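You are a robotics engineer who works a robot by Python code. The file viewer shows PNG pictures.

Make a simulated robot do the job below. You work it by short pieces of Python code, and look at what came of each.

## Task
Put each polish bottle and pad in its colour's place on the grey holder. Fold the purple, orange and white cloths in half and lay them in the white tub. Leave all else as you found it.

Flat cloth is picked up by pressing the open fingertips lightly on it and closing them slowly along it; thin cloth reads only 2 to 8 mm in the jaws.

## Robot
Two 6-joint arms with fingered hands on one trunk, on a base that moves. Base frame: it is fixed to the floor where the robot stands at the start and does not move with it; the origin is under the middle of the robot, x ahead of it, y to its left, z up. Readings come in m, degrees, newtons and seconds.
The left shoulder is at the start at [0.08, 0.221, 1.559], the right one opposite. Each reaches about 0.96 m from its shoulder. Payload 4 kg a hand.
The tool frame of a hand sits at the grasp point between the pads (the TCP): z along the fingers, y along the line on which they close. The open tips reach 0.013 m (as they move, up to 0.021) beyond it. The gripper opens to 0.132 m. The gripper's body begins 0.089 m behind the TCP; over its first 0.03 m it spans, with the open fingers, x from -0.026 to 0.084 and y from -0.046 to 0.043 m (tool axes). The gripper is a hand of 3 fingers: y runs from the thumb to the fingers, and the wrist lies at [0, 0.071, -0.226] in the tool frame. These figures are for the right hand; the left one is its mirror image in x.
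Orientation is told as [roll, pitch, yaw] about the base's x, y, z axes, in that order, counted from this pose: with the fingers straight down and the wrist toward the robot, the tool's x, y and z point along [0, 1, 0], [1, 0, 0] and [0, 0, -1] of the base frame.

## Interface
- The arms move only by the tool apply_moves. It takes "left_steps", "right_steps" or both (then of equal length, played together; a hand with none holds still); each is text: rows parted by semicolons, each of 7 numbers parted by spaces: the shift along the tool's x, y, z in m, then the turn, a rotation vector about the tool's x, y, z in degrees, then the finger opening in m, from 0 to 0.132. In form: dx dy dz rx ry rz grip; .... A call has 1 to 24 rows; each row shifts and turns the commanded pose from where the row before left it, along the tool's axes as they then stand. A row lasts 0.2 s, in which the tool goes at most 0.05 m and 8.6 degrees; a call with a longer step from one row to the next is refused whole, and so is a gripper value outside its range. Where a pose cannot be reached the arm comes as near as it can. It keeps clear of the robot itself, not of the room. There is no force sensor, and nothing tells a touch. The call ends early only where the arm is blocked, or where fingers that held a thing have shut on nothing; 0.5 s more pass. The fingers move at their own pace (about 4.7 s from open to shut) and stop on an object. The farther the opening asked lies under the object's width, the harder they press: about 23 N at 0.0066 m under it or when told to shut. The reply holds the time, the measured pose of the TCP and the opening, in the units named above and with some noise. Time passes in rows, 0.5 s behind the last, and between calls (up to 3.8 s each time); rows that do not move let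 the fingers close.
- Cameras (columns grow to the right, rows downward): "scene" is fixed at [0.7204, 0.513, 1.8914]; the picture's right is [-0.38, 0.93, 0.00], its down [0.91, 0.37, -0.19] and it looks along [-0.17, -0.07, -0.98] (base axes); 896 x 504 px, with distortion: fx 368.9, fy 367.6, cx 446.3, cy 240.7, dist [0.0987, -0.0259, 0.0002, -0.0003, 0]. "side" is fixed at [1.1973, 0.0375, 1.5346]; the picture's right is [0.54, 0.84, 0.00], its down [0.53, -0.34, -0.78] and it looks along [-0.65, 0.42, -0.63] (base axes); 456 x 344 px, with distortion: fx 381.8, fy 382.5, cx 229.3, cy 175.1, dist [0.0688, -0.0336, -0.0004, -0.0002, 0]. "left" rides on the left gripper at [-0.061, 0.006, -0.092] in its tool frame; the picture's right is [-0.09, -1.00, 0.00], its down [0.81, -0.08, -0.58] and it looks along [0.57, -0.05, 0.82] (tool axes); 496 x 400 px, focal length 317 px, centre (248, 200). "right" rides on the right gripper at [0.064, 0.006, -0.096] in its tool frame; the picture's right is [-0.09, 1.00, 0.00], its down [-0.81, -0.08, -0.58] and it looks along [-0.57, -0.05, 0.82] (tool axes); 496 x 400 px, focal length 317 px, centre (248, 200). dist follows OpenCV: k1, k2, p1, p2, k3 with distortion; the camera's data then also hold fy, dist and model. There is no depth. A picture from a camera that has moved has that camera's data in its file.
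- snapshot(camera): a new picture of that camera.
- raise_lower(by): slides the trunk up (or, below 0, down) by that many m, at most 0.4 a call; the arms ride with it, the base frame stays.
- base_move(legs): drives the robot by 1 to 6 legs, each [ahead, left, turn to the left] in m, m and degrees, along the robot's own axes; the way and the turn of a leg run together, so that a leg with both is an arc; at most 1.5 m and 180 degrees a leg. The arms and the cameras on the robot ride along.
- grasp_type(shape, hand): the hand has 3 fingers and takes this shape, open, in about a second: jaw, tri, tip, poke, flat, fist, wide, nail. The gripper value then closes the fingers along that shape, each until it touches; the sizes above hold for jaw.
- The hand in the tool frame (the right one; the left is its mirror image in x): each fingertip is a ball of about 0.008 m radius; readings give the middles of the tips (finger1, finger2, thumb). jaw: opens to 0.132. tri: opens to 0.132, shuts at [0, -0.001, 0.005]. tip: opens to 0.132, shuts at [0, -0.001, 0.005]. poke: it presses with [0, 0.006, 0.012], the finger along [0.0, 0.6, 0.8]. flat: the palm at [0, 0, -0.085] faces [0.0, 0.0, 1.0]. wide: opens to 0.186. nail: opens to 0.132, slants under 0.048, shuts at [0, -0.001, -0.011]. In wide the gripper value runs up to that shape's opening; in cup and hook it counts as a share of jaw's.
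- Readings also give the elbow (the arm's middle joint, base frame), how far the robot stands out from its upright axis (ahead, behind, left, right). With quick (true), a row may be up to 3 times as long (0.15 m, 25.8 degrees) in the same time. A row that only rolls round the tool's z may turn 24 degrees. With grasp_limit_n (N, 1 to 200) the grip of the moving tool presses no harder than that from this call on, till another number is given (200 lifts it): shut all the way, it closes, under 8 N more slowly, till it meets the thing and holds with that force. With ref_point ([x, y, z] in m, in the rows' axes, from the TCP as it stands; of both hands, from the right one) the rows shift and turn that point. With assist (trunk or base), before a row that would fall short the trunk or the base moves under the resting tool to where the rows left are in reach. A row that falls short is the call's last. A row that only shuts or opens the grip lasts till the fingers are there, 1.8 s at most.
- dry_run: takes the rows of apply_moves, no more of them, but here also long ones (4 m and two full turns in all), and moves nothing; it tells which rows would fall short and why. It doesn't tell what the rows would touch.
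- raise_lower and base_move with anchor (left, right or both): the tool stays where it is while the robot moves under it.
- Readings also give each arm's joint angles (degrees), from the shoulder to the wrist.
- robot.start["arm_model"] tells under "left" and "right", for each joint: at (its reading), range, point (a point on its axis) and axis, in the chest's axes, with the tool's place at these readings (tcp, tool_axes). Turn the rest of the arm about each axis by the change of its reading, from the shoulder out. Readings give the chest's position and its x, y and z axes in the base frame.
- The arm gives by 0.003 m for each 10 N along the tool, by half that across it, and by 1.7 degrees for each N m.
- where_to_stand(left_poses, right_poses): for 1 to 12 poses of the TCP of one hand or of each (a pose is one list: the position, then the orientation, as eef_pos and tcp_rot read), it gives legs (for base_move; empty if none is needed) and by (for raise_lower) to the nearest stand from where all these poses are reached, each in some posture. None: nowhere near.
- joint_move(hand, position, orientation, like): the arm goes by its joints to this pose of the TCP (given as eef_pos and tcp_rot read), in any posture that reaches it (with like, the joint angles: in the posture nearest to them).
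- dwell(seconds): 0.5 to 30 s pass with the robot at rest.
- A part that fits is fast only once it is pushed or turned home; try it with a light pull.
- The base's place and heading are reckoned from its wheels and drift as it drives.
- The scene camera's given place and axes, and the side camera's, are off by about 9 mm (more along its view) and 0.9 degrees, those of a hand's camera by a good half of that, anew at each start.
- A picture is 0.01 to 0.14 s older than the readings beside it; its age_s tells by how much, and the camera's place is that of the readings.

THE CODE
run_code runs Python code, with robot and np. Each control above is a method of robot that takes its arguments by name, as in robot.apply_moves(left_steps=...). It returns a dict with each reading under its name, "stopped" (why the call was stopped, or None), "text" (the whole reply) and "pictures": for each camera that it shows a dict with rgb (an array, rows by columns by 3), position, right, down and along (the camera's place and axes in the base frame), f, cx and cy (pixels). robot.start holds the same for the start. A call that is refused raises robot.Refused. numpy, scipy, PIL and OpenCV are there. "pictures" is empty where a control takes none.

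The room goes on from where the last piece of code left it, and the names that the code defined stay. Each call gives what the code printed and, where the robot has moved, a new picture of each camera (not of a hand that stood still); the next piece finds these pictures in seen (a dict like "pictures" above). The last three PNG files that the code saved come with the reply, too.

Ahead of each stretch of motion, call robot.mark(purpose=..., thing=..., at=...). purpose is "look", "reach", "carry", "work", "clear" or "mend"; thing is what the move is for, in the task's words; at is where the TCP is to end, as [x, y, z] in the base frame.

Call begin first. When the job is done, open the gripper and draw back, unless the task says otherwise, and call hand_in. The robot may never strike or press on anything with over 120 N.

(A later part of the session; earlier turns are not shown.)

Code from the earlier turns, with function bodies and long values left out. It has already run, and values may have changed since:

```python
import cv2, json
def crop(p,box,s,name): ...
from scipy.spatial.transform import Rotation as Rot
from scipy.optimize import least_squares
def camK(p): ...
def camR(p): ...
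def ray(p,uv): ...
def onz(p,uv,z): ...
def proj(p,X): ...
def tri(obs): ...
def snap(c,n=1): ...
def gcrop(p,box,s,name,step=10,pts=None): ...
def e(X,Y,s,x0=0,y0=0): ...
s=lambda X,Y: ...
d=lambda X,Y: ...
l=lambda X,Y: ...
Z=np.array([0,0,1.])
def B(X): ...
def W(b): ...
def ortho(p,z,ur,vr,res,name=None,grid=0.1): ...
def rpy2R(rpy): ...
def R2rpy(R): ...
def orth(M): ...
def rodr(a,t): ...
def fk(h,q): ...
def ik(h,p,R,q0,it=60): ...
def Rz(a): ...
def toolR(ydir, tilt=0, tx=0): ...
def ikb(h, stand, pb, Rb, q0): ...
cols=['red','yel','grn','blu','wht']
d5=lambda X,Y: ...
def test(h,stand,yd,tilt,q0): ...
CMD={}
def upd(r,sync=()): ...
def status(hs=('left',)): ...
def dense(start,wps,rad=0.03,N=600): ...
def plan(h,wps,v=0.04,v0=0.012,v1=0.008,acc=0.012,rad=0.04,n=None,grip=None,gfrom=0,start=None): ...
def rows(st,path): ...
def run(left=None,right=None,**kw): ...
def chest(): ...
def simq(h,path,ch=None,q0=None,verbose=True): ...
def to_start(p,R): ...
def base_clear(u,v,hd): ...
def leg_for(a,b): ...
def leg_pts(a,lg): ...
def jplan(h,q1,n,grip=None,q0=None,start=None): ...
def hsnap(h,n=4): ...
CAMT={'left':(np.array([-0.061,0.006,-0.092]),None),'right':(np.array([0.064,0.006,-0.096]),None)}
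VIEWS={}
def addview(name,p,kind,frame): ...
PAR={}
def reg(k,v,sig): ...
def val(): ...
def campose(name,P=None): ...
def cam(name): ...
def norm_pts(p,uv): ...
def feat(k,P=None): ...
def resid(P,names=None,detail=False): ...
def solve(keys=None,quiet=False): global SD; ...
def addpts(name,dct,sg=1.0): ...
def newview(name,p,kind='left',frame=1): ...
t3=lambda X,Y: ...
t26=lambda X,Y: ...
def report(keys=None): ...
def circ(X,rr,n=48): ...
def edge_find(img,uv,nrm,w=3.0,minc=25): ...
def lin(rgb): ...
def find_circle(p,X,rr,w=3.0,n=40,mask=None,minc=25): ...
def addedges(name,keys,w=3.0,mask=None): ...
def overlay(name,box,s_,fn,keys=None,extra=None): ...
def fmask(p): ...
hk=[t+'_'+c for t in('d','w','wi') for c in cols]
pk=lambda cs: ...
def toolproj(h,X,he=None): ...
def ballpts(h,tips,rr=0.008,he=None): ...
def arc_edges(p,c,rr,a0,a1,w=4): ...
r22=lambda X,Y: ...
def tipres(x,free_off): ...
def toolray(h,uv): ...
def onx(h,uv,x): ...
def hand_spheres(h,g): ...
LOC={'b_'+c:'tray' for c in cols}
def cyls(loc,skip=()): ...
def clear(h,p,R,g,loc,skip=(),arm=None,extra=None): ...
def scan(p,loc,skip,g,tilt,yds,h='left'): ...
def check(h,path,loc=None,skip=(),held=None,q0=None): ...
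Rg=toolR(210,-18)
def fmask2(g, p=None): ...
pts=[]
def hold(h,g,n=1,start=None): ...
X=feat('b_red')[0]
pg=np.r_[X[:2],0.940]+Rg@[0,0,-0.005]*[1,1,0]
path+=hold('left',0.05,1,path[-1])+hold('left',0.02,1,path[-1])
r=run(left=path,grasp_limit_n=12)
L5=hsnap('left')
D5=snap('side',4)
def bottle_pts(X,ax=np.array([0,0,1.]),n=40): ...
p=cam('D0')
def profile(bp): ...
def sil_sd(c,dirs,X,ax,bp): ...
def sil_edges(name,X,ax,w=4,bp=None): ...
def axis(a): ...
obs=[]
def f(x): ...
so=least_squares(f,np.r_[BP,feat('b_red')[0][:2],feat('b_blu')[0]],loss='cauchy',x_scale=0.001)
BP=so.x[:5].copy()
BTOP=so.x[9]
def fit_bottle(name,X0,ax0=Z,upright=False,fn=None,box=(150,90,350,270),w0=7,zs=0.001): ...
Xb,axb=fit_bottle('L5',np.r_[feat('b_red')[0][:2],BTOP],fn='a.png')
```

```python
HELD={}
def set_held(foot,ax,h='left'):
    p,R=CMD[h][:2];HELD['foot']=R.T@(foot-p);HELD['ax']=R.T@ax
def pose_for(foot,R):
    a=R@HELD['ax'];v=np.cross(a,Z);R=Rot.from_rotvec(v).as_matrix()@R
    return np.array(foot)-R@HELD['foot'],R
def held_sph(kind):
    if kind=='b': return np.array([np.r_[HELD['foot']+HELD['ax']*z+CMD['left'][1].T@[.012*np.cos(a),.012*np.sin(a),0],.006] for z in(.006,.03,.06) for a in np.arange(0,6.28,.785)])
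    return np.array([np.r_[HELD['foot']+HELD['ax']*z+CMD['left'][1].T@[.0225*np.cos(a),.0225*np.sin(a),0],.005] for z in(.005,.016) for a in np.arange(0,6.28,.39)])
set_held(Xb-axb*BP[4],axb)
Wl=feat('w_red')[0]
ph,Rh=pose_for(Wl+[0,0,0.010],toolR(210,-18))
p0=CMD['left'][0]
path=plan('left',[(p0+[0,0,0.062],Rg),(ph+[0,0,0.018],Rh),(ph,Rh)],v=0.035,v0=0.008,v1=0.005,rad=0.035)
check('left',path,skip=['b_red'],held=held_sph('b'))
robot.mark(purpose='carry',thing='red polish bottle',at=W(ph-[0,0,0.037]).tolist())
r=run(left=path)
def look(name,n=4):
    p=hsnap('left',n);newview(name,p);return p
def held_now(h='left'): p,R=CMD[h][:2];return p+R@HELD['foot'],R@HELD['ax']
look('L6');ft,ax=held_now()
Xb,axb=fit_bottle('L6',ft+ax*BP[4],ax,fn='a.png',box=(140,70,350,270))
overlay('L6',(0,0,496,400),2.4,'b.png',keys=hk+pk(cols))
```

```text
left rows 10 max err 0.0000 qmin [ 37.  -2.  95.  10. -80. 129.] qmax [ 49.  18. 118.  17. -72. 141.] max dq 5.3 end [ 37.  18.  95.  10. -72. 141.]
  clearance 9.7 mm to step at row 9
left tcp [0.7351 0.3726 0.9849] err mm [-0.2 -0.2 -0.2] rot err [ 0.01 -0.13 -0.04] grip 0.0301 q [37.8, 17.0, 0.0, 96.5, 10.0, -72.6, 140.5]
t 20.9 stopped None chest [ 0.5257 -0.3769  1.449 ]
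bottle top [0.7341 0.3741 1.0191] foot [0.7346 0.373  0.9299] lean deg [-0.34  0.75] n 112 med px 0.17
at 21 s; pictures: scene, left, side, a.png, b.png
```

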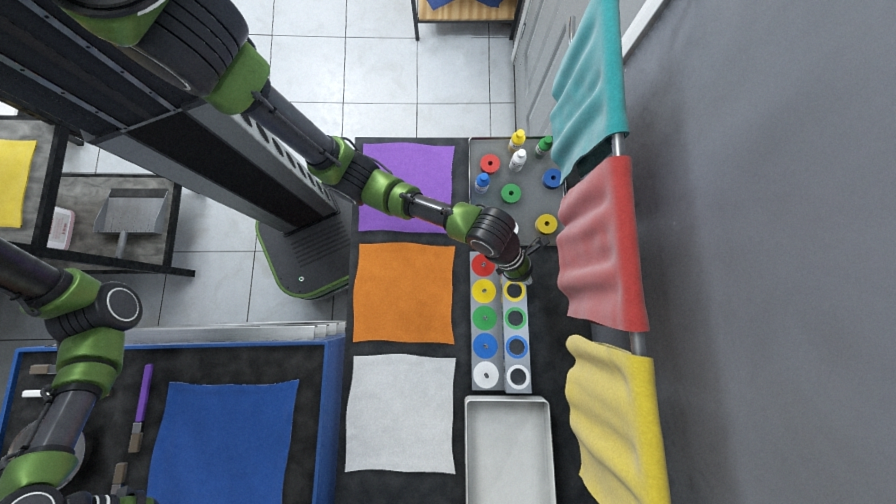

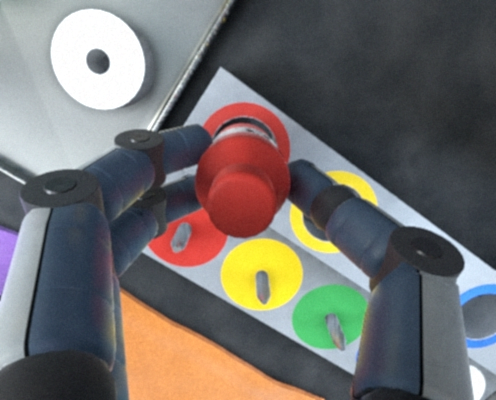

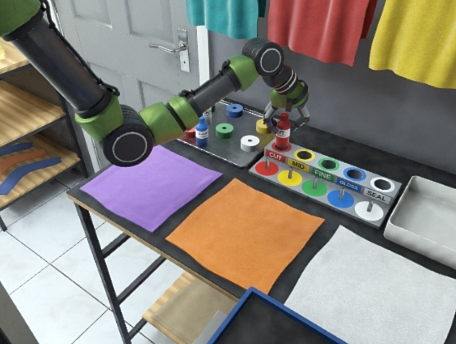

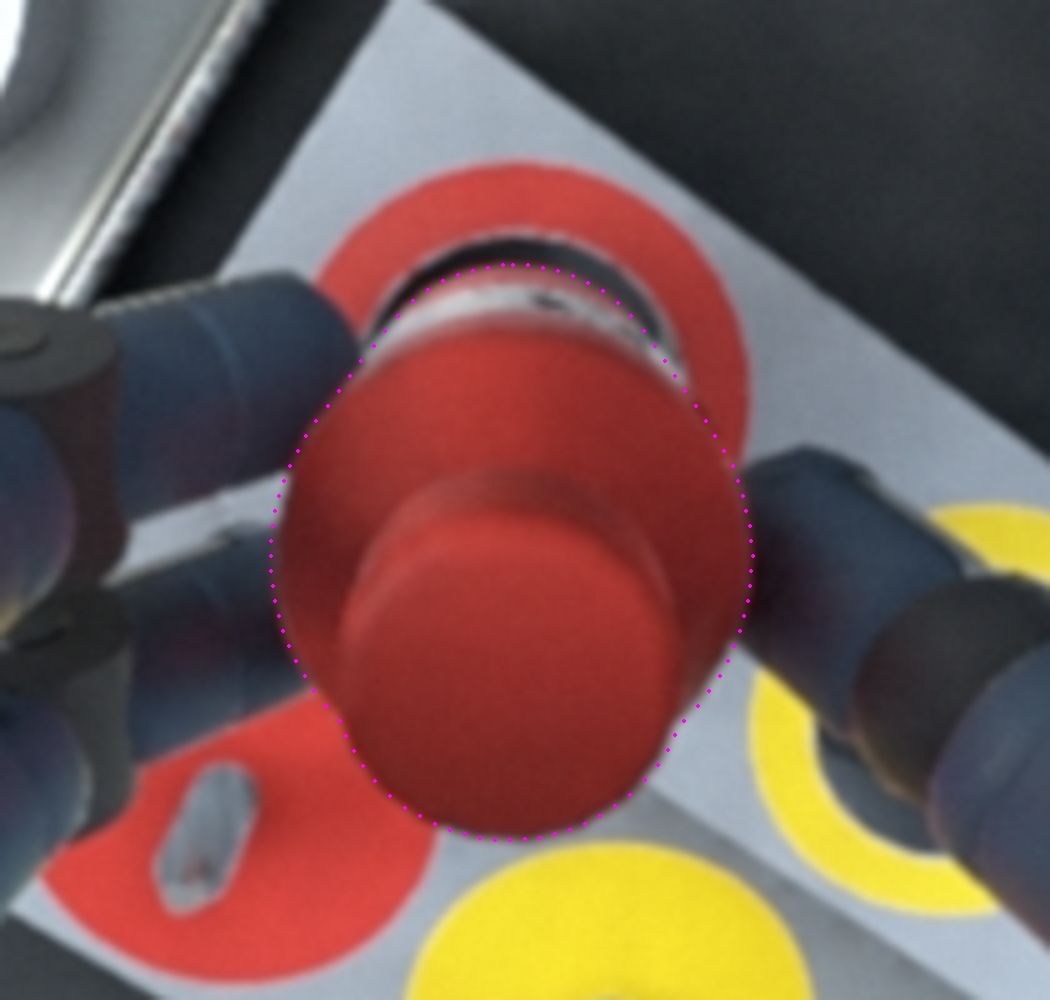

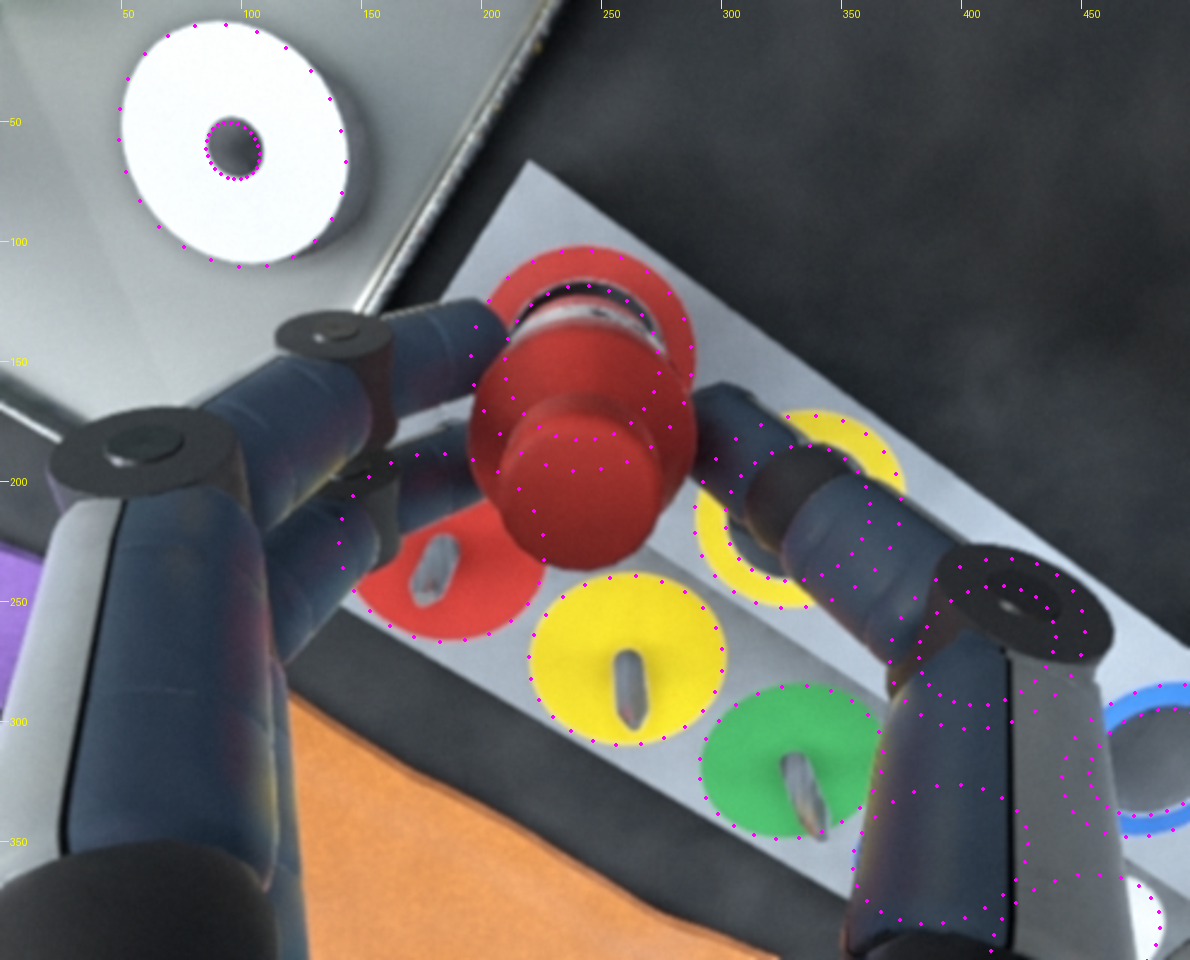

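```python
def objmask(name,loc,held=None,g=0.03,skip=()):
    p=cam(name);m=fmask2(g).astype(np.uint8)
    def hull(pts):
        q=proj(p,W(pts));Xc=(W(pts)-p['position'])@camR(p)
        if Xc[:,2].min()>0.02: cv2.fillConvexPoly(m,cv2.convexHull(q.round().astype(np.int32)),1)
    for c in cols:
        k='b_'+c
        if loc[k] in('tray','holder') and k not in skip:
            X=np.r_[feat(k)[0][:2],BTOP] if loc[k]=='tray' else np.r_[feat('w_'+c)[0][:2],.982]
            hull(np.r_[circ(X,.013),circ(X-[0,0,.022],.0205),circ([X[0],X[1],.885 if loc[k]=='tray' else .92],.0205)])
        if loc['p_'+c]=='holder': X=feat('d_'+c)[0];hull(np.r_[circ(X,.03),circ(X+[0,0,.021],.03)])
    if held is not None:
        kind,ft,ax=held
        if kind=='b': hull(np.r_[circ(ft,.0205),circ(ft+ax*.066,.0205),circ(ft+ax*.09,.013)])
        else: hull(np.r_[circ(ft,.03),circ(ft+ax*.021,.03)])
    return m>0
def register(name,loc,held=None,g=0.03,full=False,skip=()):
    keys=hk+pk([c for c in cols if loc['p_'+c]=='tray' and 'p_'+c not in skip])
    for w in(4,2.5):
        VIEWS[name]['edges']={};addedges(name,keys,w=w,mask=objmask(name,loc,held,g))
        if full and w<3: solve(quiet=True)
        else:
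            keep={n:(v['pts'],v['edges']) for n,v in VIEWS.items() if n!=name}
            for n in keep: VIEWS[n]['pts'],VIEWS[n]['edges']={},{}
            solve(['v_'+name],quiet=True)
            for n in keep: VIEWS[n]['pts'],VIEWS[n]['edges']=keep[n]
    det=resid(val(),detail=True);ee=np.concatenate([v for k,v in det.items() if k[0]==name])
    print(name,'n',len(ee),'med |px| %.2f'%np.median(np.abs(ee)),'view shift mm',(PAR['v_'+name][0][:3]*1000).round(2),'deg',np.degrees(PAR['v_'+name][0][3:]).round(2))
LOC['b_red']='hand'
register('L6',LOC,('b',Xb-axb*BP[4],axb),full=True);report(['he_left','holder','rad','zs'])
Xb,axb=fit_bottle('L6',Xb,axb,w0=4)
print('well',feat('w_red')[0])
```

```text
L6 n 113 med |px| 0.17 view shift mm [-0.01 -0.2   0.01] deg [ 0.    0.03 -0.02]
he_left [ 0.0021  0.0041 -0.017  -0.0015  0.0021 -0.004 ] +- [0.0008 0.0008 0.0012 0.0016 0.0016 0.0036]
holder [0.8741 0.299  0.0054 0.0699 0.0759 0.8917 0.9196] +- [0.0011 0.0012 0.0038 0.0002 0.0002 0.0014 0.0013]
rad [0.0316 0.0275 0.0193 0.0273 0.0065 0.009 ] +- [0.0001 0.0001 0.0001 0.0001 0.     0.01  ]
zs [0.9053 0.9761] +- [0.0014 0.0017]
bottle top [0.734  0.3742 1.019 ] foot [0.7343 0.3732 0.9298] lean deg [-0.24  0.65] n 111 med px 0.17
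well [0.734  0.3741 0.9196]
at 21 s; pictures: none, as the robot has not moved
```

```python
def insert_bottle(c,Xb,axb):
    set_held(Xb-axb*BP[4],axb);Wl=feat('w_'+c)[0];zf=PAR['holder'][0][5]
    p1,R1=pose_for(Wl+[0,0,0.005],CMD['left'][1]);p2,_=pose_for(np.r_[Wl[:2],zf+0.0005],CMD['left'][1])
    path=plan('left',[(p1,R1),(p2,R1)],v=0.011,v0=0.006,v1=0.003,acc=0.004,rad=0.003)
    check('left',path,skip=['b_'+c]);return run(left=path)
r=insert_bottle('red',Xb,axb)
look('L7');ft,ax=held_now();print('expected foot',ft)
Xb,axb=fit_bottle('L7',ft+ax*BP[4],ax,fn='a.png',box=(140,70,350,270),zs=0.004)
```

```text
left rows 6 max err 0.0000 qmin [ 37.  16.  91.   9. -71. 139.] qmax [ 37.  17.  95.  10. -66. 140.] max dq 1.5 end [ 37.  16.  91.  10. -66. 139.]
  clearance 11.5 mm to step at row 5
left tcp [0.7352 0.3729 0.9473] err mm [ 0.  -0.3 -0.3] rot err [-0.16 -0.2   0.05] grip 0.0301 q [37.7, 15.4, 0.0, 92.2, 10.2, -66.3, 139.3]
t 22.6 stopped None chest [ 0.5256 -0.3771  1.449 ]
expected foot [0.734  0.3741 0.8922]
bottle top [0.7344 0.374  0.9813] foot [0.7342 0.3745 0.8921] lean deg [ 0.19 -0.37] n 113 med px 0.26
at 23 s; pictures: scene, left, side, a.png
```

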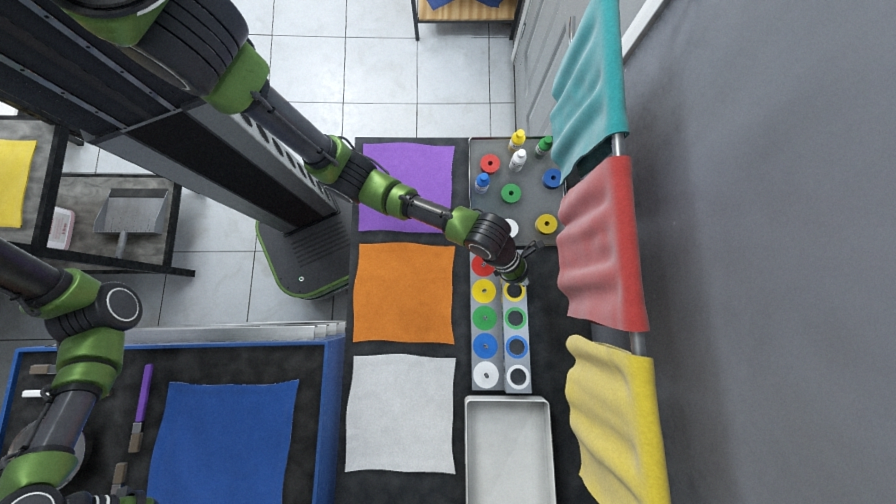

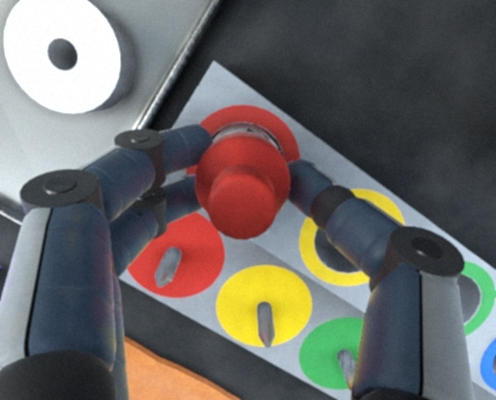

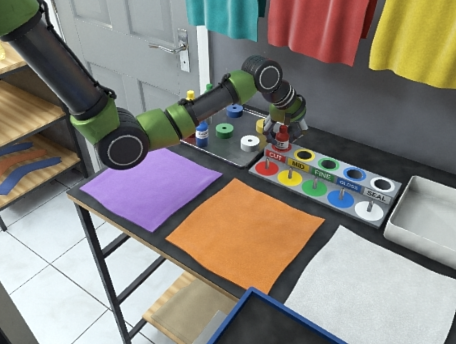

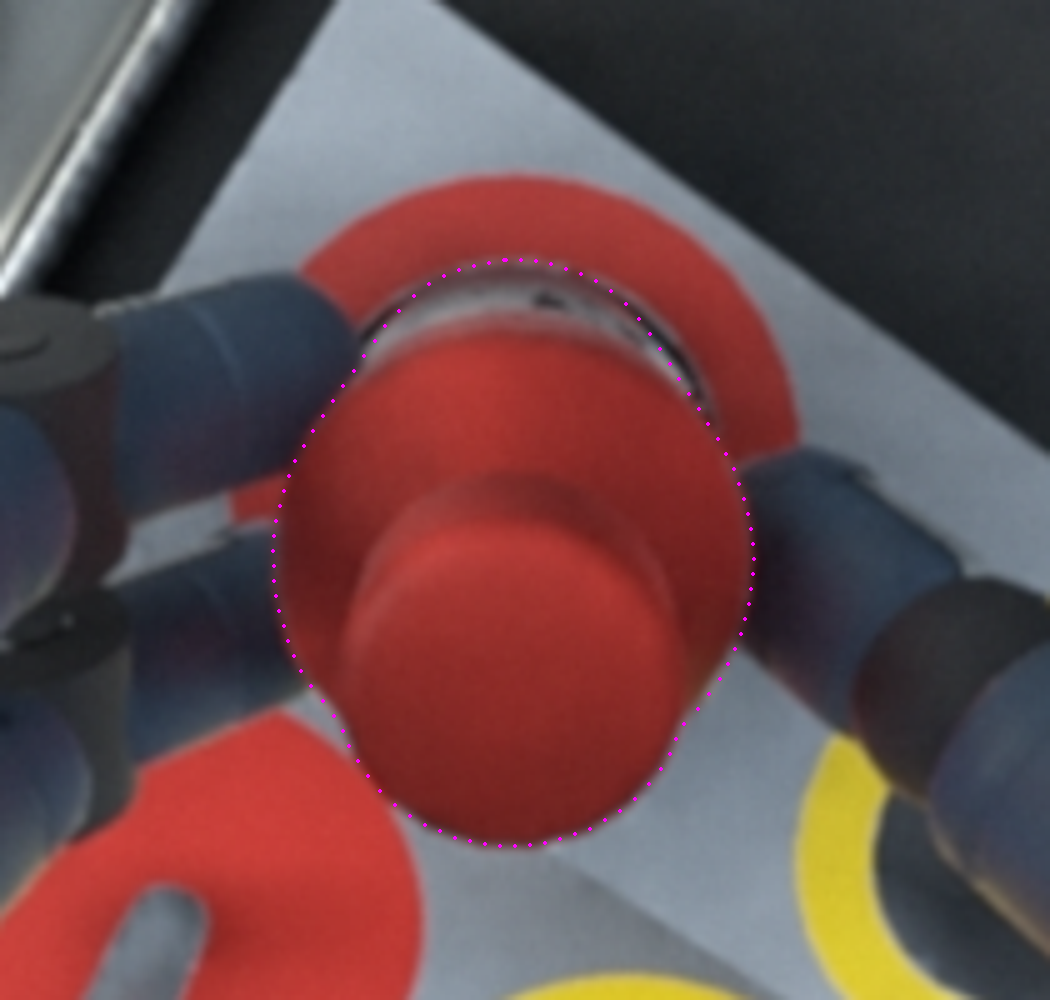

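```python
GOFF=HELD['foot']+HELD['ax']*0.052;print('centre in hand',GOFF)
def locate_bottle(c,names):
    X=np.r_[feat('b_'+c)[0][:2],0.885+BP[4]]
    for w in(4,2.5):
        obs=[]
        for n in names:
            q,_=sil_edges(n,X,Z,w=w);cc,R=campose(n);obs.append((cc,norm_pts(VIEWS[n]['p'],q)@R.T))
        so=least_squares(lambda x:np.concatenate([sil_sd(cc,dd,np.r_[x,X[2]],Z,BP)/0.4 for cc,dd in obs]),X[:2],loss='cauchy',x_scale=.001);X[:2]=so.x
    print(c,X,'was',feat('b_'+c)[0],'n',len(so.fun),'med %.2f'%(np.median(np.abs(so.fun))*.4));return X
def bottle_grasp(X,R): return np.r_[X[:2],0.885+0.052]-R@GOFF
X=locate_bottle('blu',['L4','L3','L2','L1'])
LOC['b_red']='holder'
Rg=toolR(205,-18);pg=bottle_grasp(X,Rg);print(pg)
p0,R0c=CMD['left'][:2]
rel=hold('left',0.046)
up=plan('left',[(p0+[0,0,0.075],R0c),(pg+[0,0,0.08],Rg),(pg,Rg)],v=0.04,v0=0.01,v1=0.005,rad=0.035,grip=0.052,start=rel[-1])
check('left',rel+up)
robot.mark(purpose='clear',thing='red polish bottle',at=W(p0+[0,0,0.06]).tolist())
```

```text
centre in hand [-0.0003  0.0005  0.0036]
blu [0.5127 0.2954 0.9742] was [0.5132 0.2954 0.9761] n 253 med 0.23
[0.5138 0.2944 0.9403]
left rows 15 max err 0.0000 qmin [ 37.  -4.  91.   9. -89. 108.] qmax [ 67.  18. 122.  31. -66. 141.] max dq 5.5 end [ 67.  -4. 114.  31. -79. 108.]
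  clearance 3.7 mm to towel at row 4
at 23 s; pictures: none, as the robot has not moved
```

```python
def release(thing,g,off,go=True,v1=0.02):
    p0,R0c=CMD['left'][:2];rel=hold('left',g)
    wps=[(p0+o,R0c) for o in off]
    path=rel+plan('left',wps,v=0.035,v0=0.01,v1=v1,rad=0.02,start=rel[-1])
    cl,er=check('left',path[2:])
    if go:
        assert cl>0.001 and er<1e-3
        robot.mark(purpose='clear',thing=thing,at=W(path[-1][0]).tolist());return run(left=path)
def reach_close(thing,key,pg,Rg,g,gc,above,go=True,via=(),force=12):
    path=plan('left',list(via)+[(pg+above,Rg),(pg,Rg)],v=0.04,v0=0.02,v1=0.004,rad=0.035,grip=g)
    cl,er=check('left',path)
    cl,er=check('left',path,skip=[key])
    path+=hold('left',g,1,path[-1])+hold('left',gc,1,path[-1])
    if go:
        assert cl>0.002 and er<1e-3
        robot.mark(purpose='reach',thing=thing,at=W(pg).tolist());return run(left=path,grasp_limit_n=force)
release('red polish bottle',0.047,[np.array([0.006,-0.012,0.035]),np.array([0.0,-0.04,0.062])])
reach_close('blue polish bottle','b_blu',pg,Rg,0.052,0.02,np.array([0,-0.005,0.07]))
look('L8');Xb,axb=fit_bottle('L8',X,fn='a.png',box=(140,70,350,270))
```

```text
left rows 4 max err 0.0000 qmin [ 35.  14.  95.   7. -77. 141.] qmax [ 36.  16. 105.   9. -70. 144.] max dq 4.1 end [ 35.  14. 105.   7. -77. 144.]
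  clearance 7.4 mm to b_red at row 0
left tcp [0.735  0.333  1.0087] err mm [-0.2 -0.2 -0.9] rot err [-0.11 -0.29 -0.05] grip 0.0474 q [35.4, 13.0, 0.0, 106.3, 8.0, -77.4, 143.3]
t 25.1 stopped None chest [ 0.5256 -0.3773  1.449 ]
left rows 11 max err 0.0000 qmin [ 37.  -4. 107.   9. -88. 108.] qmax [ 67.  12. 122.  31. -78. 142.] max dq 6.1 end [ 67.  -4. 114.  31. -79. 108.]
  clearance 7.5 mm to b_blu at row 8
left rows 11 max err 0.0000 qmin [ 37.  -4. 107.   9. -88. 108.] qmax [ 67.  12. 122.  31. -78. 142.] max dq 6.1 end [ 67.  -4. 114.  31. -79. 108.]
  clearance 19.7 mm to b_red at row 0
left tcp [0.5135 0.2939 0.939 ] err mm [-0.2 -0.5 -1.3] rot err [ 0.18 -0.14  0.25] grip 0.0319 q [67.4, -4.1, 0.0, 114.2, 31.4, -79.4, 107.9]
t 28.8 stopped None chest [ 0.5249 -0.3775  1.449 ]
bottle top [0.5127 0.293  0.9736] foot [0.5129 0.2959 0.8844] lean deg [-0.12 -1.88] n 117 med px 0.18
at 29 s; pictures: scene, left, side, a.png
```

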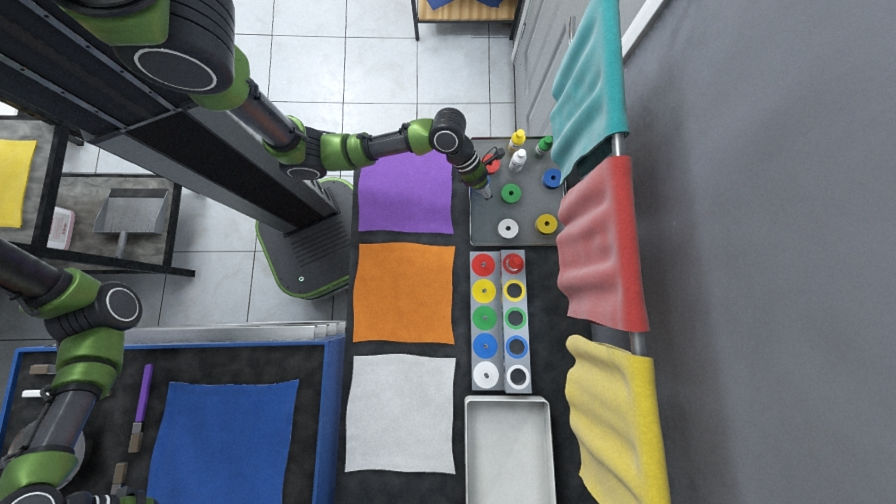

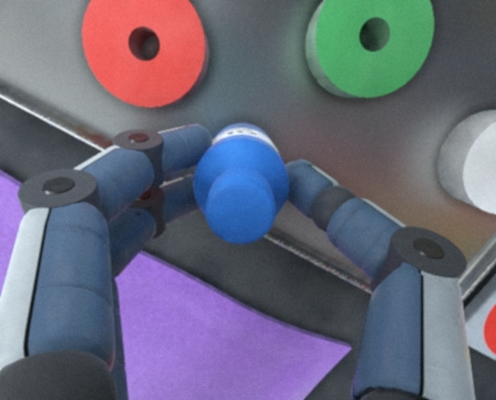

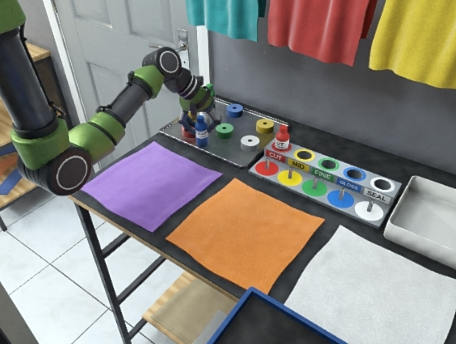

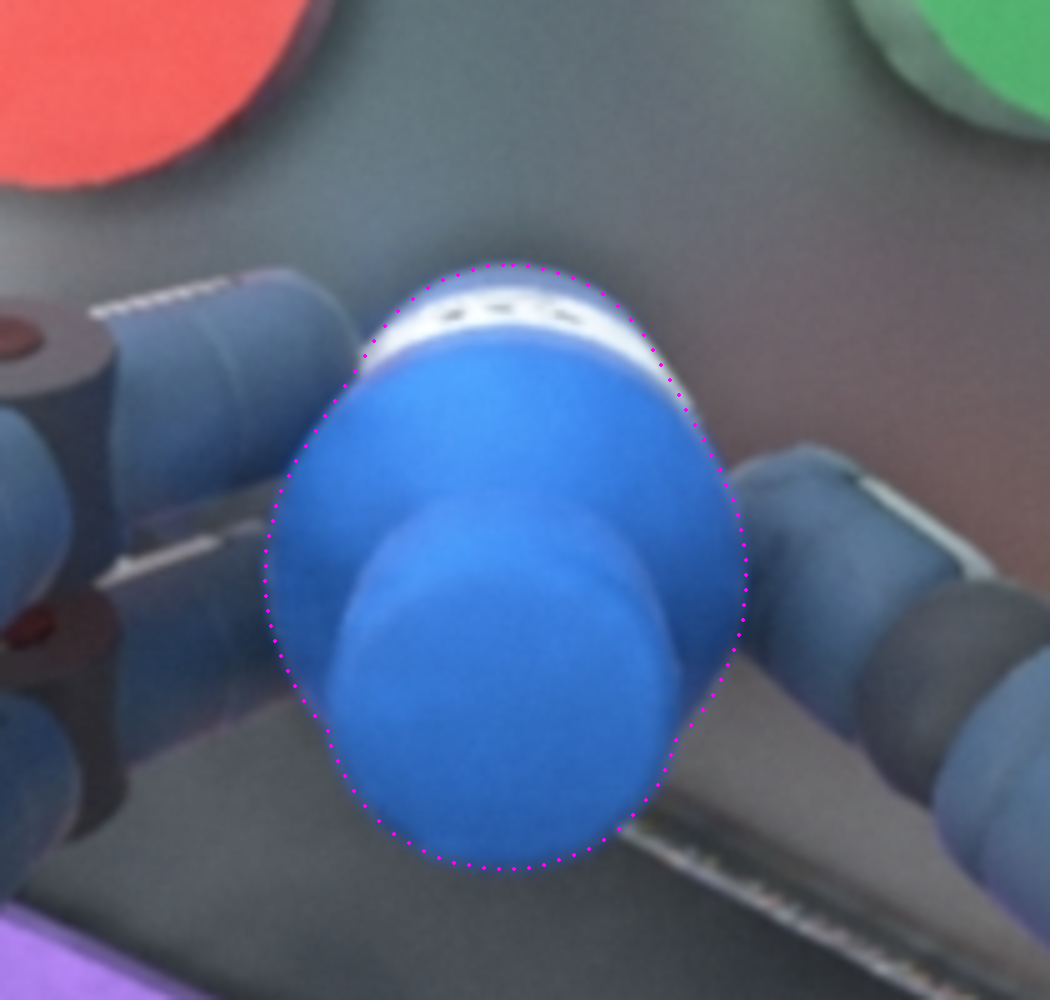

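```python
def tool_now(name,h='left'):
    P=val();P['he_'+h]=P['he_'+h];c,R=campose(name);he=P['he_'+h]
    R=R@cv2.Rodrigues(he[3:])[0].T;c=c-R@he[:3];Rt=R@CAMT[h][1].T;return c-Rt@CAMT[h][0],Rt
def set_held(foot,ax,name):
    p,R=tool_now(name);HELD['foot']=R.T@(foot-p);HELD['ax']=R.T@ax
def held_now(name): p,R=tool_now(name);return p+R@HELD['foot'],R@HELD['ax']
def carry_bottle(c,thing,Rw,via,lift=0.06,go=True):
    Wl=feat('w_'+c)[0];ph,Rh=pose_for(Wl+[0,0,0.010],Rw);p0,R0c=CMD['left'][:2]
    wps=via(p0,R0c,ph,Rh)+[(ph,Rh)]
    path=plan('left',wps,v=0.04,v0=0.008,v1=0.005,rad=0.04)
    LOC['b_'+c]='hand';cl,er=check('left',path,held=held_sph('b'))
    if go:
        assert cl>0.002 and er<1e-3
        robot.mark(purpose='carry',thing=thing,at=W(ph-[0,0,0.037]).tolist());return run(left=path)
def hover_bottle(c,name,full=True):
    look(name);ft,ax=held_now(name)
    register(name,LOC,('b',ft,ax),full=full);ft,ax=held_now(name)
    Xb,axb=fit_bottle(name,ft+ax*BP[4],ax,fn='a.png',box=(140,70,350,270),w0=5)
    set_held(Xb-axb*BP[4],axb,name);print('well',feat('w_'+c)[0]);return Xb,axb
def shift_to(name,foot):
    """commanded pose that brings the held thing upright to foot"""
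    pt,Rt=tool_now(name);p,R=pose_for(foot,Rt);return CMD['left'][0]+p-pt,R@Rt.T@CMD['left'][1]
def insert_bottle(c,name):
    Wl=feat('w_'+c)[0];zf=PAR['holder'][0][5]
    path=plan('left',[shift_to(name,Wl+[0,0,0.005]),shift_to(name,np.r_[Wl[:2],zf+0.0007])],v=0.011,v0=0.006,v1=0.003,acc=0.004,rad=0.003)
    cl,er=check('left',path);assert er<1e-3;return run(left=path)
LOC['b_blu']='hand'
register('L8',LOC,('b',Xb-axb*BP[4],axb));Xb,axb=fit_bottle('L8',Xb,axb,w0=4)
set_held(Xb-axb*BP[4],axb,'L8')
carry_bottle('blu','blue polish bottle',toolR(200,-18),lambda p0,R0c,ph,Rh:[(p0+[0,0,0.058],R0c),(np.array([0.80,0.29,1.003]),Rh),(ph+[0,0,0.015],Rh)])
Xb,axb=hover_bottle('blu','L9')
```

```text
L8 n 52 med |px| 0.53 view shift mm [-0.21 -0.12  0.33] deg [-0.01  0.02 -0.01]
bottle top [0.5125 0.2928 0.9738] foot [0.5126 0.2958 0.8846] lean deg [-0.08 -1.9 ] n 117 med px 0.16
left rows 17 max err 0.0000 qmin [ 21.  -3.  64.   6. -87. 109.] qmax [ 67.  37. 121.  31. -60. 146.] max dq 8.7 end [ 21.  37.  64.   6. -60. 146.]
  clearance 9.6 mm to step at row 16
left tcp [0.9439 0.375  0.9841] err mm [ 0.  -0.3 -0.1] rot err [-0.17 -0.14  0.07] grip 0.0313 q [21.4, 35.8, 0.0, 66.6, 6.6, -60.9, 145.6]
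t 32.7 stopped None chest [ 0.5265 -0.3767  1.449 ]
L9 n 132 med |px| 0.21 view shift mm [-0.28 -0.08 -0.38] deg [ 0.04  0.08 -0.08]
bottle top [0.9431 0.3752 1.0182] foot [0.9426 0.3759 0.9289] lean deg [ 0.32 -0.46] n 112 med px 0.24
well [0.9439 0.3761 0.9194]
at 33 s; pictures: scene, left, side, a.png
```

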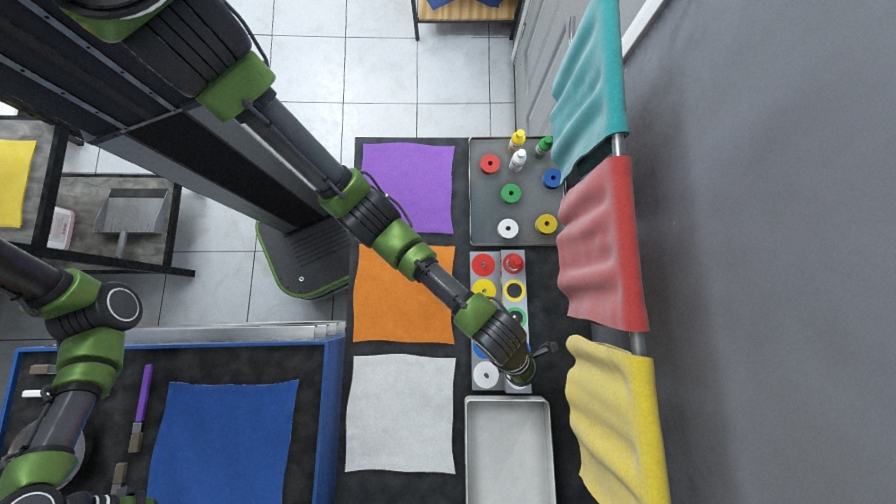

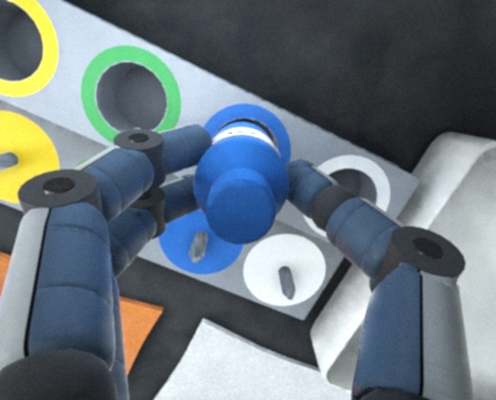

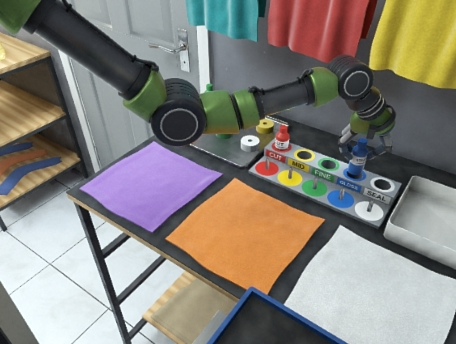

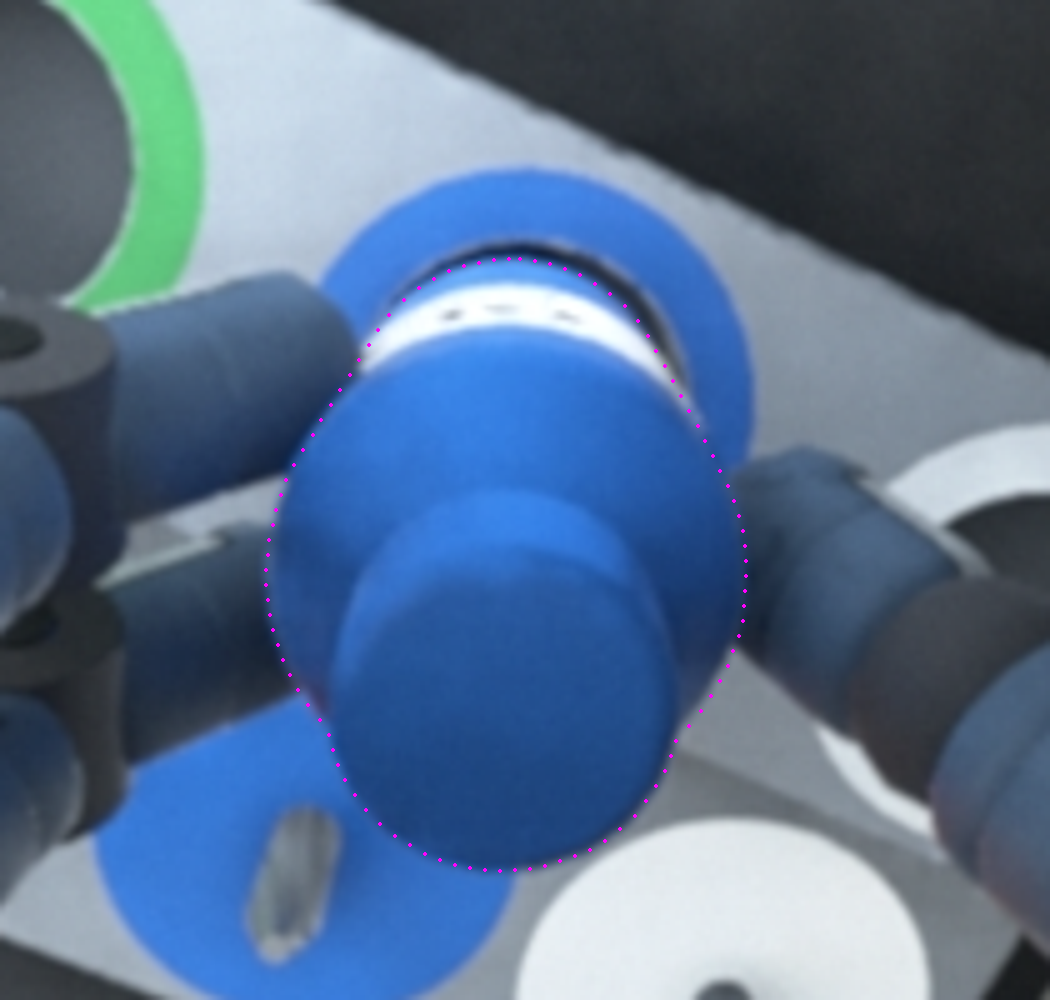

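```python
r=insert_bottle('blu','L9')
def seated(name):
    look(name,2);ft,ax=held_now(name);print('expected foot',ft)
    return fit_bottle(name,ft+ax*BP[4],ax,fn='a.png',box=(140,70,350,270),zs=0.004)
_=seated('L10')
report(['he_left','holder','rad','zs'])
det=resid(val(),detail=True)
for n in ('L8','L9'): print(n,{k[1]:(round(float(np.median(v)),2),round(float(np.std(v)),2)) for k,v in det.items() if k[0]==n and len(k)==2})
Xy=locate_bottle('yel',['S0','D0']);Xw=locate_bottle('wht',['S0','D0']);Xg=locate_bottle('grn',['L1'])
```

```text
left rows 6 max err 0.0000 qmin [ 21.  37.  58.   7. -59. 145.] qmax [ 21.  37.  64.   8. -54. 145.] max dq 1.5 end [ 21.  37.  58.   8. -54. 145.]
  clearance 11.8 mm to step at row 5
left tcp [0.9448 0.3757 0.9473] err mm [-0.1 -0.2 -0.2] rot err [0.33 0.09 0.07] grip 0.0313 q [21.4, 35.7, 0.0, 60.8, 7.1, -54.9, 144.8]
t 34.3 stopped None chest [ 0.5266 -0.3766  1.449 ]
expected foot [0.944  0.3767 0.8928]
bottle top [0.9443 0.3762 0.9822] foot [0.945  0.3744 0.893 ] lean deg [-0.5   1.17] n 114 med px 0.39
he_left [ 0.0023  0.0041 -0.0171  0.0005  0.0019 -0.0045] +- [0.0008 0.0008 0.0012 0.0014 0.0011 0.0016]
holder [0.8745 0.2997 0.0064 0.0699 0.0759 0.8915 0.9194] +- [0.0009 0.0009 0.0016 0.0001 0.0001 0.0012 0.0012]
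rad [0.0317 0.0276 0.0193 0.0272 0.0067 0.009 ] +- [0.0001 0.     0.     0.0001 0.     0.01  ]
zs [0.9054 0.9761] +- [0.0012 0.0016]
L8 {'p_red': (-0.1, 0.11), 'p_grn': (-0.1, 0.11), 'h_red': (0.38, 0.11), 'h_grn': (0.54, 0.24)}
L9 {'d_yel': (0.26, 0.23), 'd_blu': (-0.04, 0.25), 'd_wht': (0.54, 0.44), 'w_yel': (0.09, 0.16), 'w_grn': (0.27, 0.19), 'w_blu': (-0.13, 0.12), 'w_wht': (0.34, 0.12), 'wi_yel': (0.31, 0.12), 'wi_grn': (0.03, 0.16), 'wi_wht': (0.09, 0.1)}
Traceback (most recent call last):
  File "code29", line 10, in <module>
    Xy=locate_bottle('yel',['S0','D0']);Xw=locate_bottle('wht',['S0','D0']);Xg=locate_bottle('grn',['L1'])
  File "code26", line 8, in locate_bottle
    q,_=sil_edges(n,X,Z,w=w);cc,R=campose(n);obs.append((cc,norm_pts(VIEWS[n]['p'],q)@R.T))
        ~~~~~~~~~^^^^^^^^^^^
  File "code22", line 15, in sil_edges
    ct=max(cv2.findContours(m,cv2.RETR_EXTERNAL,cv2.CHAIN_APPROX_NONE)[0],key=len)[:,0]/4.
       ~~~^^^^^^^^^^^^^^^^^^^^^^^^^^^^^^^^^^^^^^^^^^^^^^^^^^^^^^^^^^^^^^^^^^^^^^^^
ValueError: max() iterable argument is empty
at 34 s; pictures: scene, left, side, a.png
```

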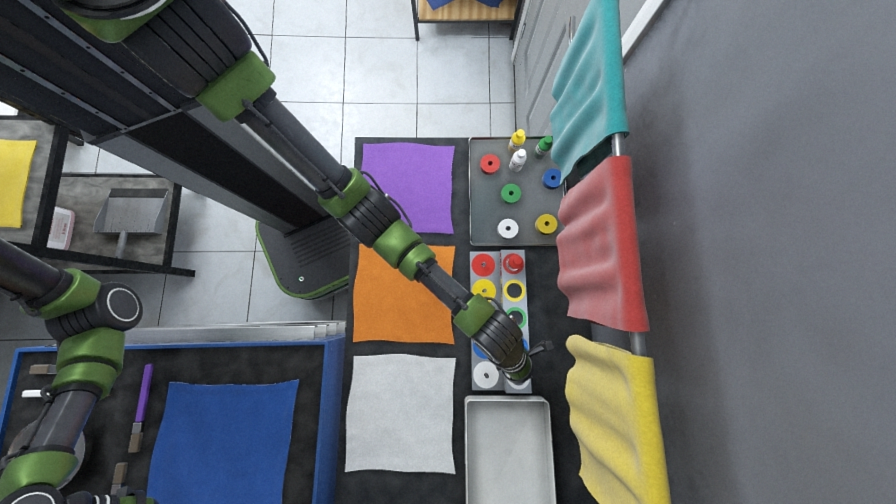

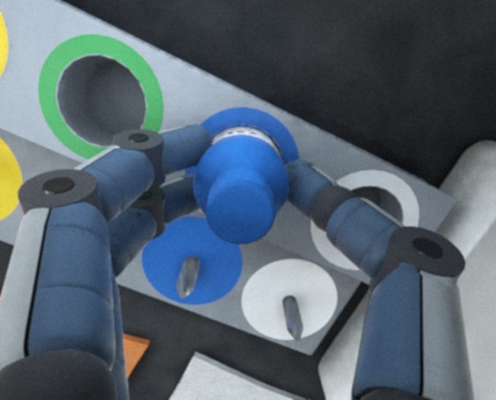

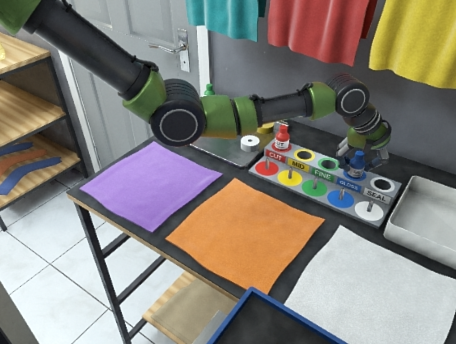

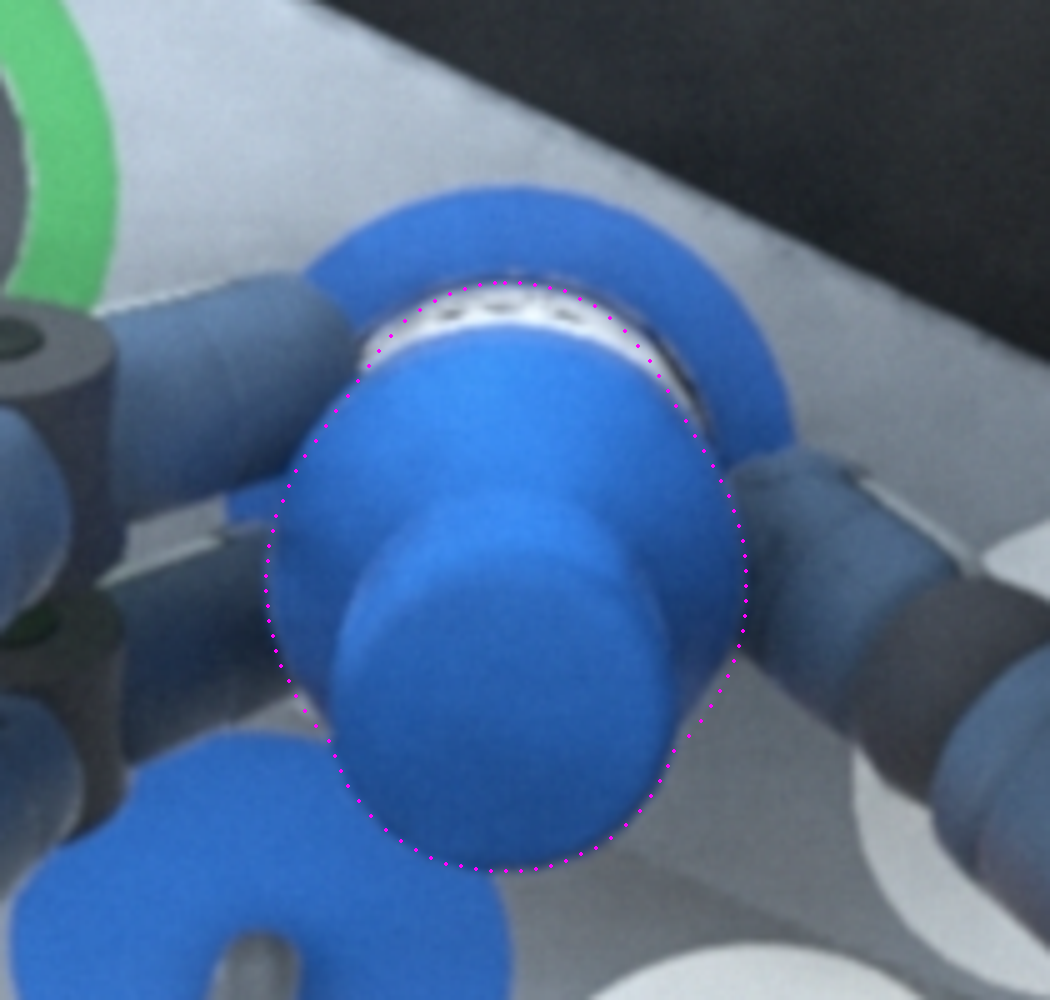

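```python
LOC['b_blu']='holder'
release('blue polish bottle',0.047,[np.array([0.004,-0.012,0.035]),np.array([-0.004,-0.04,0.062])])
X=feat('b_yel')[0];print(X,feat('b_wht')[0],feat('b_grn')[0])
Rg=toolR(232,-20);pg=bottle_grasp(X,Rg)
path=plan('left',[(np.array([0.72,0.30,1.02]),toolR(212,-19)),(pg+[0.06,-0.03,0.07],Rg),(pg+[0.004,-0.008,0.058],Rg)],v=0.045,v0=0.02,rad=0.08,grip=0.052)
cl,er=check('left',path)
```

```text
left rows 4 max err 0.0000 qmin [ 19.  32.  64.   5. -67. 146.] qmax [ 21.  36.  77.   7. -59. 149.] max dq 5.4 end [ 19.  32.  77.   5. -67. 149.]
  clearance 7.8 mm to b_blu at row 0
left tcp [0.9406 0.3355 1.0087] err mm [-0.2 -0.3 -0.8] rot err [ 0.14  0.02 -0.03] grip 0.0471 q [19.0, 31.3, 0.0, 78.5, 4.8, -68.0, 148.9]
t 36.9 stopped None chest [ 0.5264 -0.377   1.449 ]
[0.3922 0.3927 0.9761] [0.4481 0.394  0.9761] [0.411  0.4649 0.9761]
left rows 16 max err 0.0000 qmin [ 20.   6.  80.   4. -79. 126.] qmax [ 75.  30. 116.  19. -69. 149.] max dq 7.3 end [ 75.  12. 105.  19. -77. 126.]
  clearance 13.9 mm to b_wht at row 13
at 37 s; pictures: scene, left, side
```

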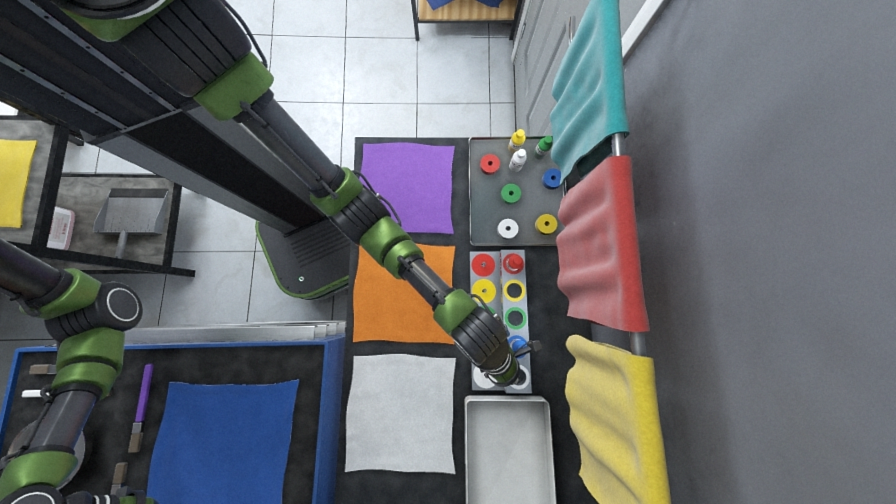

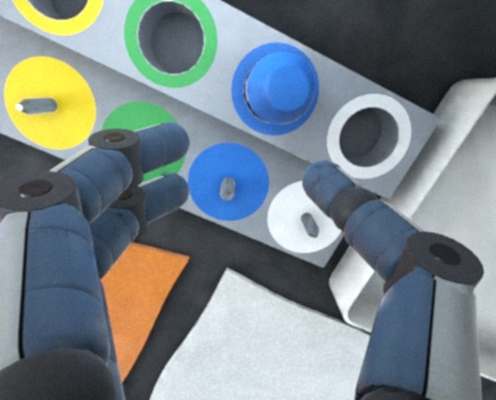

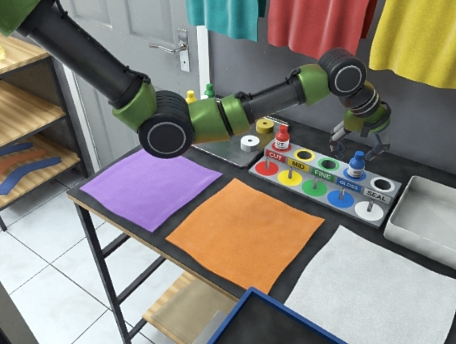

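```python
look('L11');register('L11',LOC,g=0.047)
robot.mark(purpose='reach',thing='yellow polish bottle',at=W(pg).tolist())
r=run(left=path)
look('L12');register('L12',LOC,g=0.052,full=True)
Xy=locate_bottle('yel',['L12']);Xw=locate_bottle('wht',['L12']);Xg=locate_bottle('grn',['L1'])
overlay('L12',(0,0,496,400),2.4,'a.png',keys=pk(cols),extra=np.concatenate([sil_edges('L12',X,Z)[1][::12] for X in(Xy,Xw,Xg)]))
```

```text
L11 n 208 med |px| 0.28 view shift mm [-0.2  0.2 -0.8] deg [ 0.02  0.01 -0.  ]
left tcp [0.3972 0.3841 0.9971] err mm [-0.5  0.  -1.2] rot err [0.   0.   0.05] grip 0.0515 q [75.3, 11.4, 0.0, 105.6, 19.0, -76.9, 125.9]
t 40.7 stopped None chest [ 0.5247 -0.377   1.449 ]
L12 n 88 med |px| 0.08 view shift mm [ 0.18 -0.05  0.23] deg [-0.   -0.04 -0.01]
yel [0.3924 0.3927 0.9742] was [0.3922 0.3926 0.9762] n 76 med 0.19
wht [0.4482 0.3943 0.9742] was [0.4481 0.394  0.9762] n 79 med 0.23
grn [0.4099 0.4646 0.9742] was [0.4111 0.4649 0.9762] n 46 med 0.41
at 41 s; pictures: scene, left, side, a.png
```

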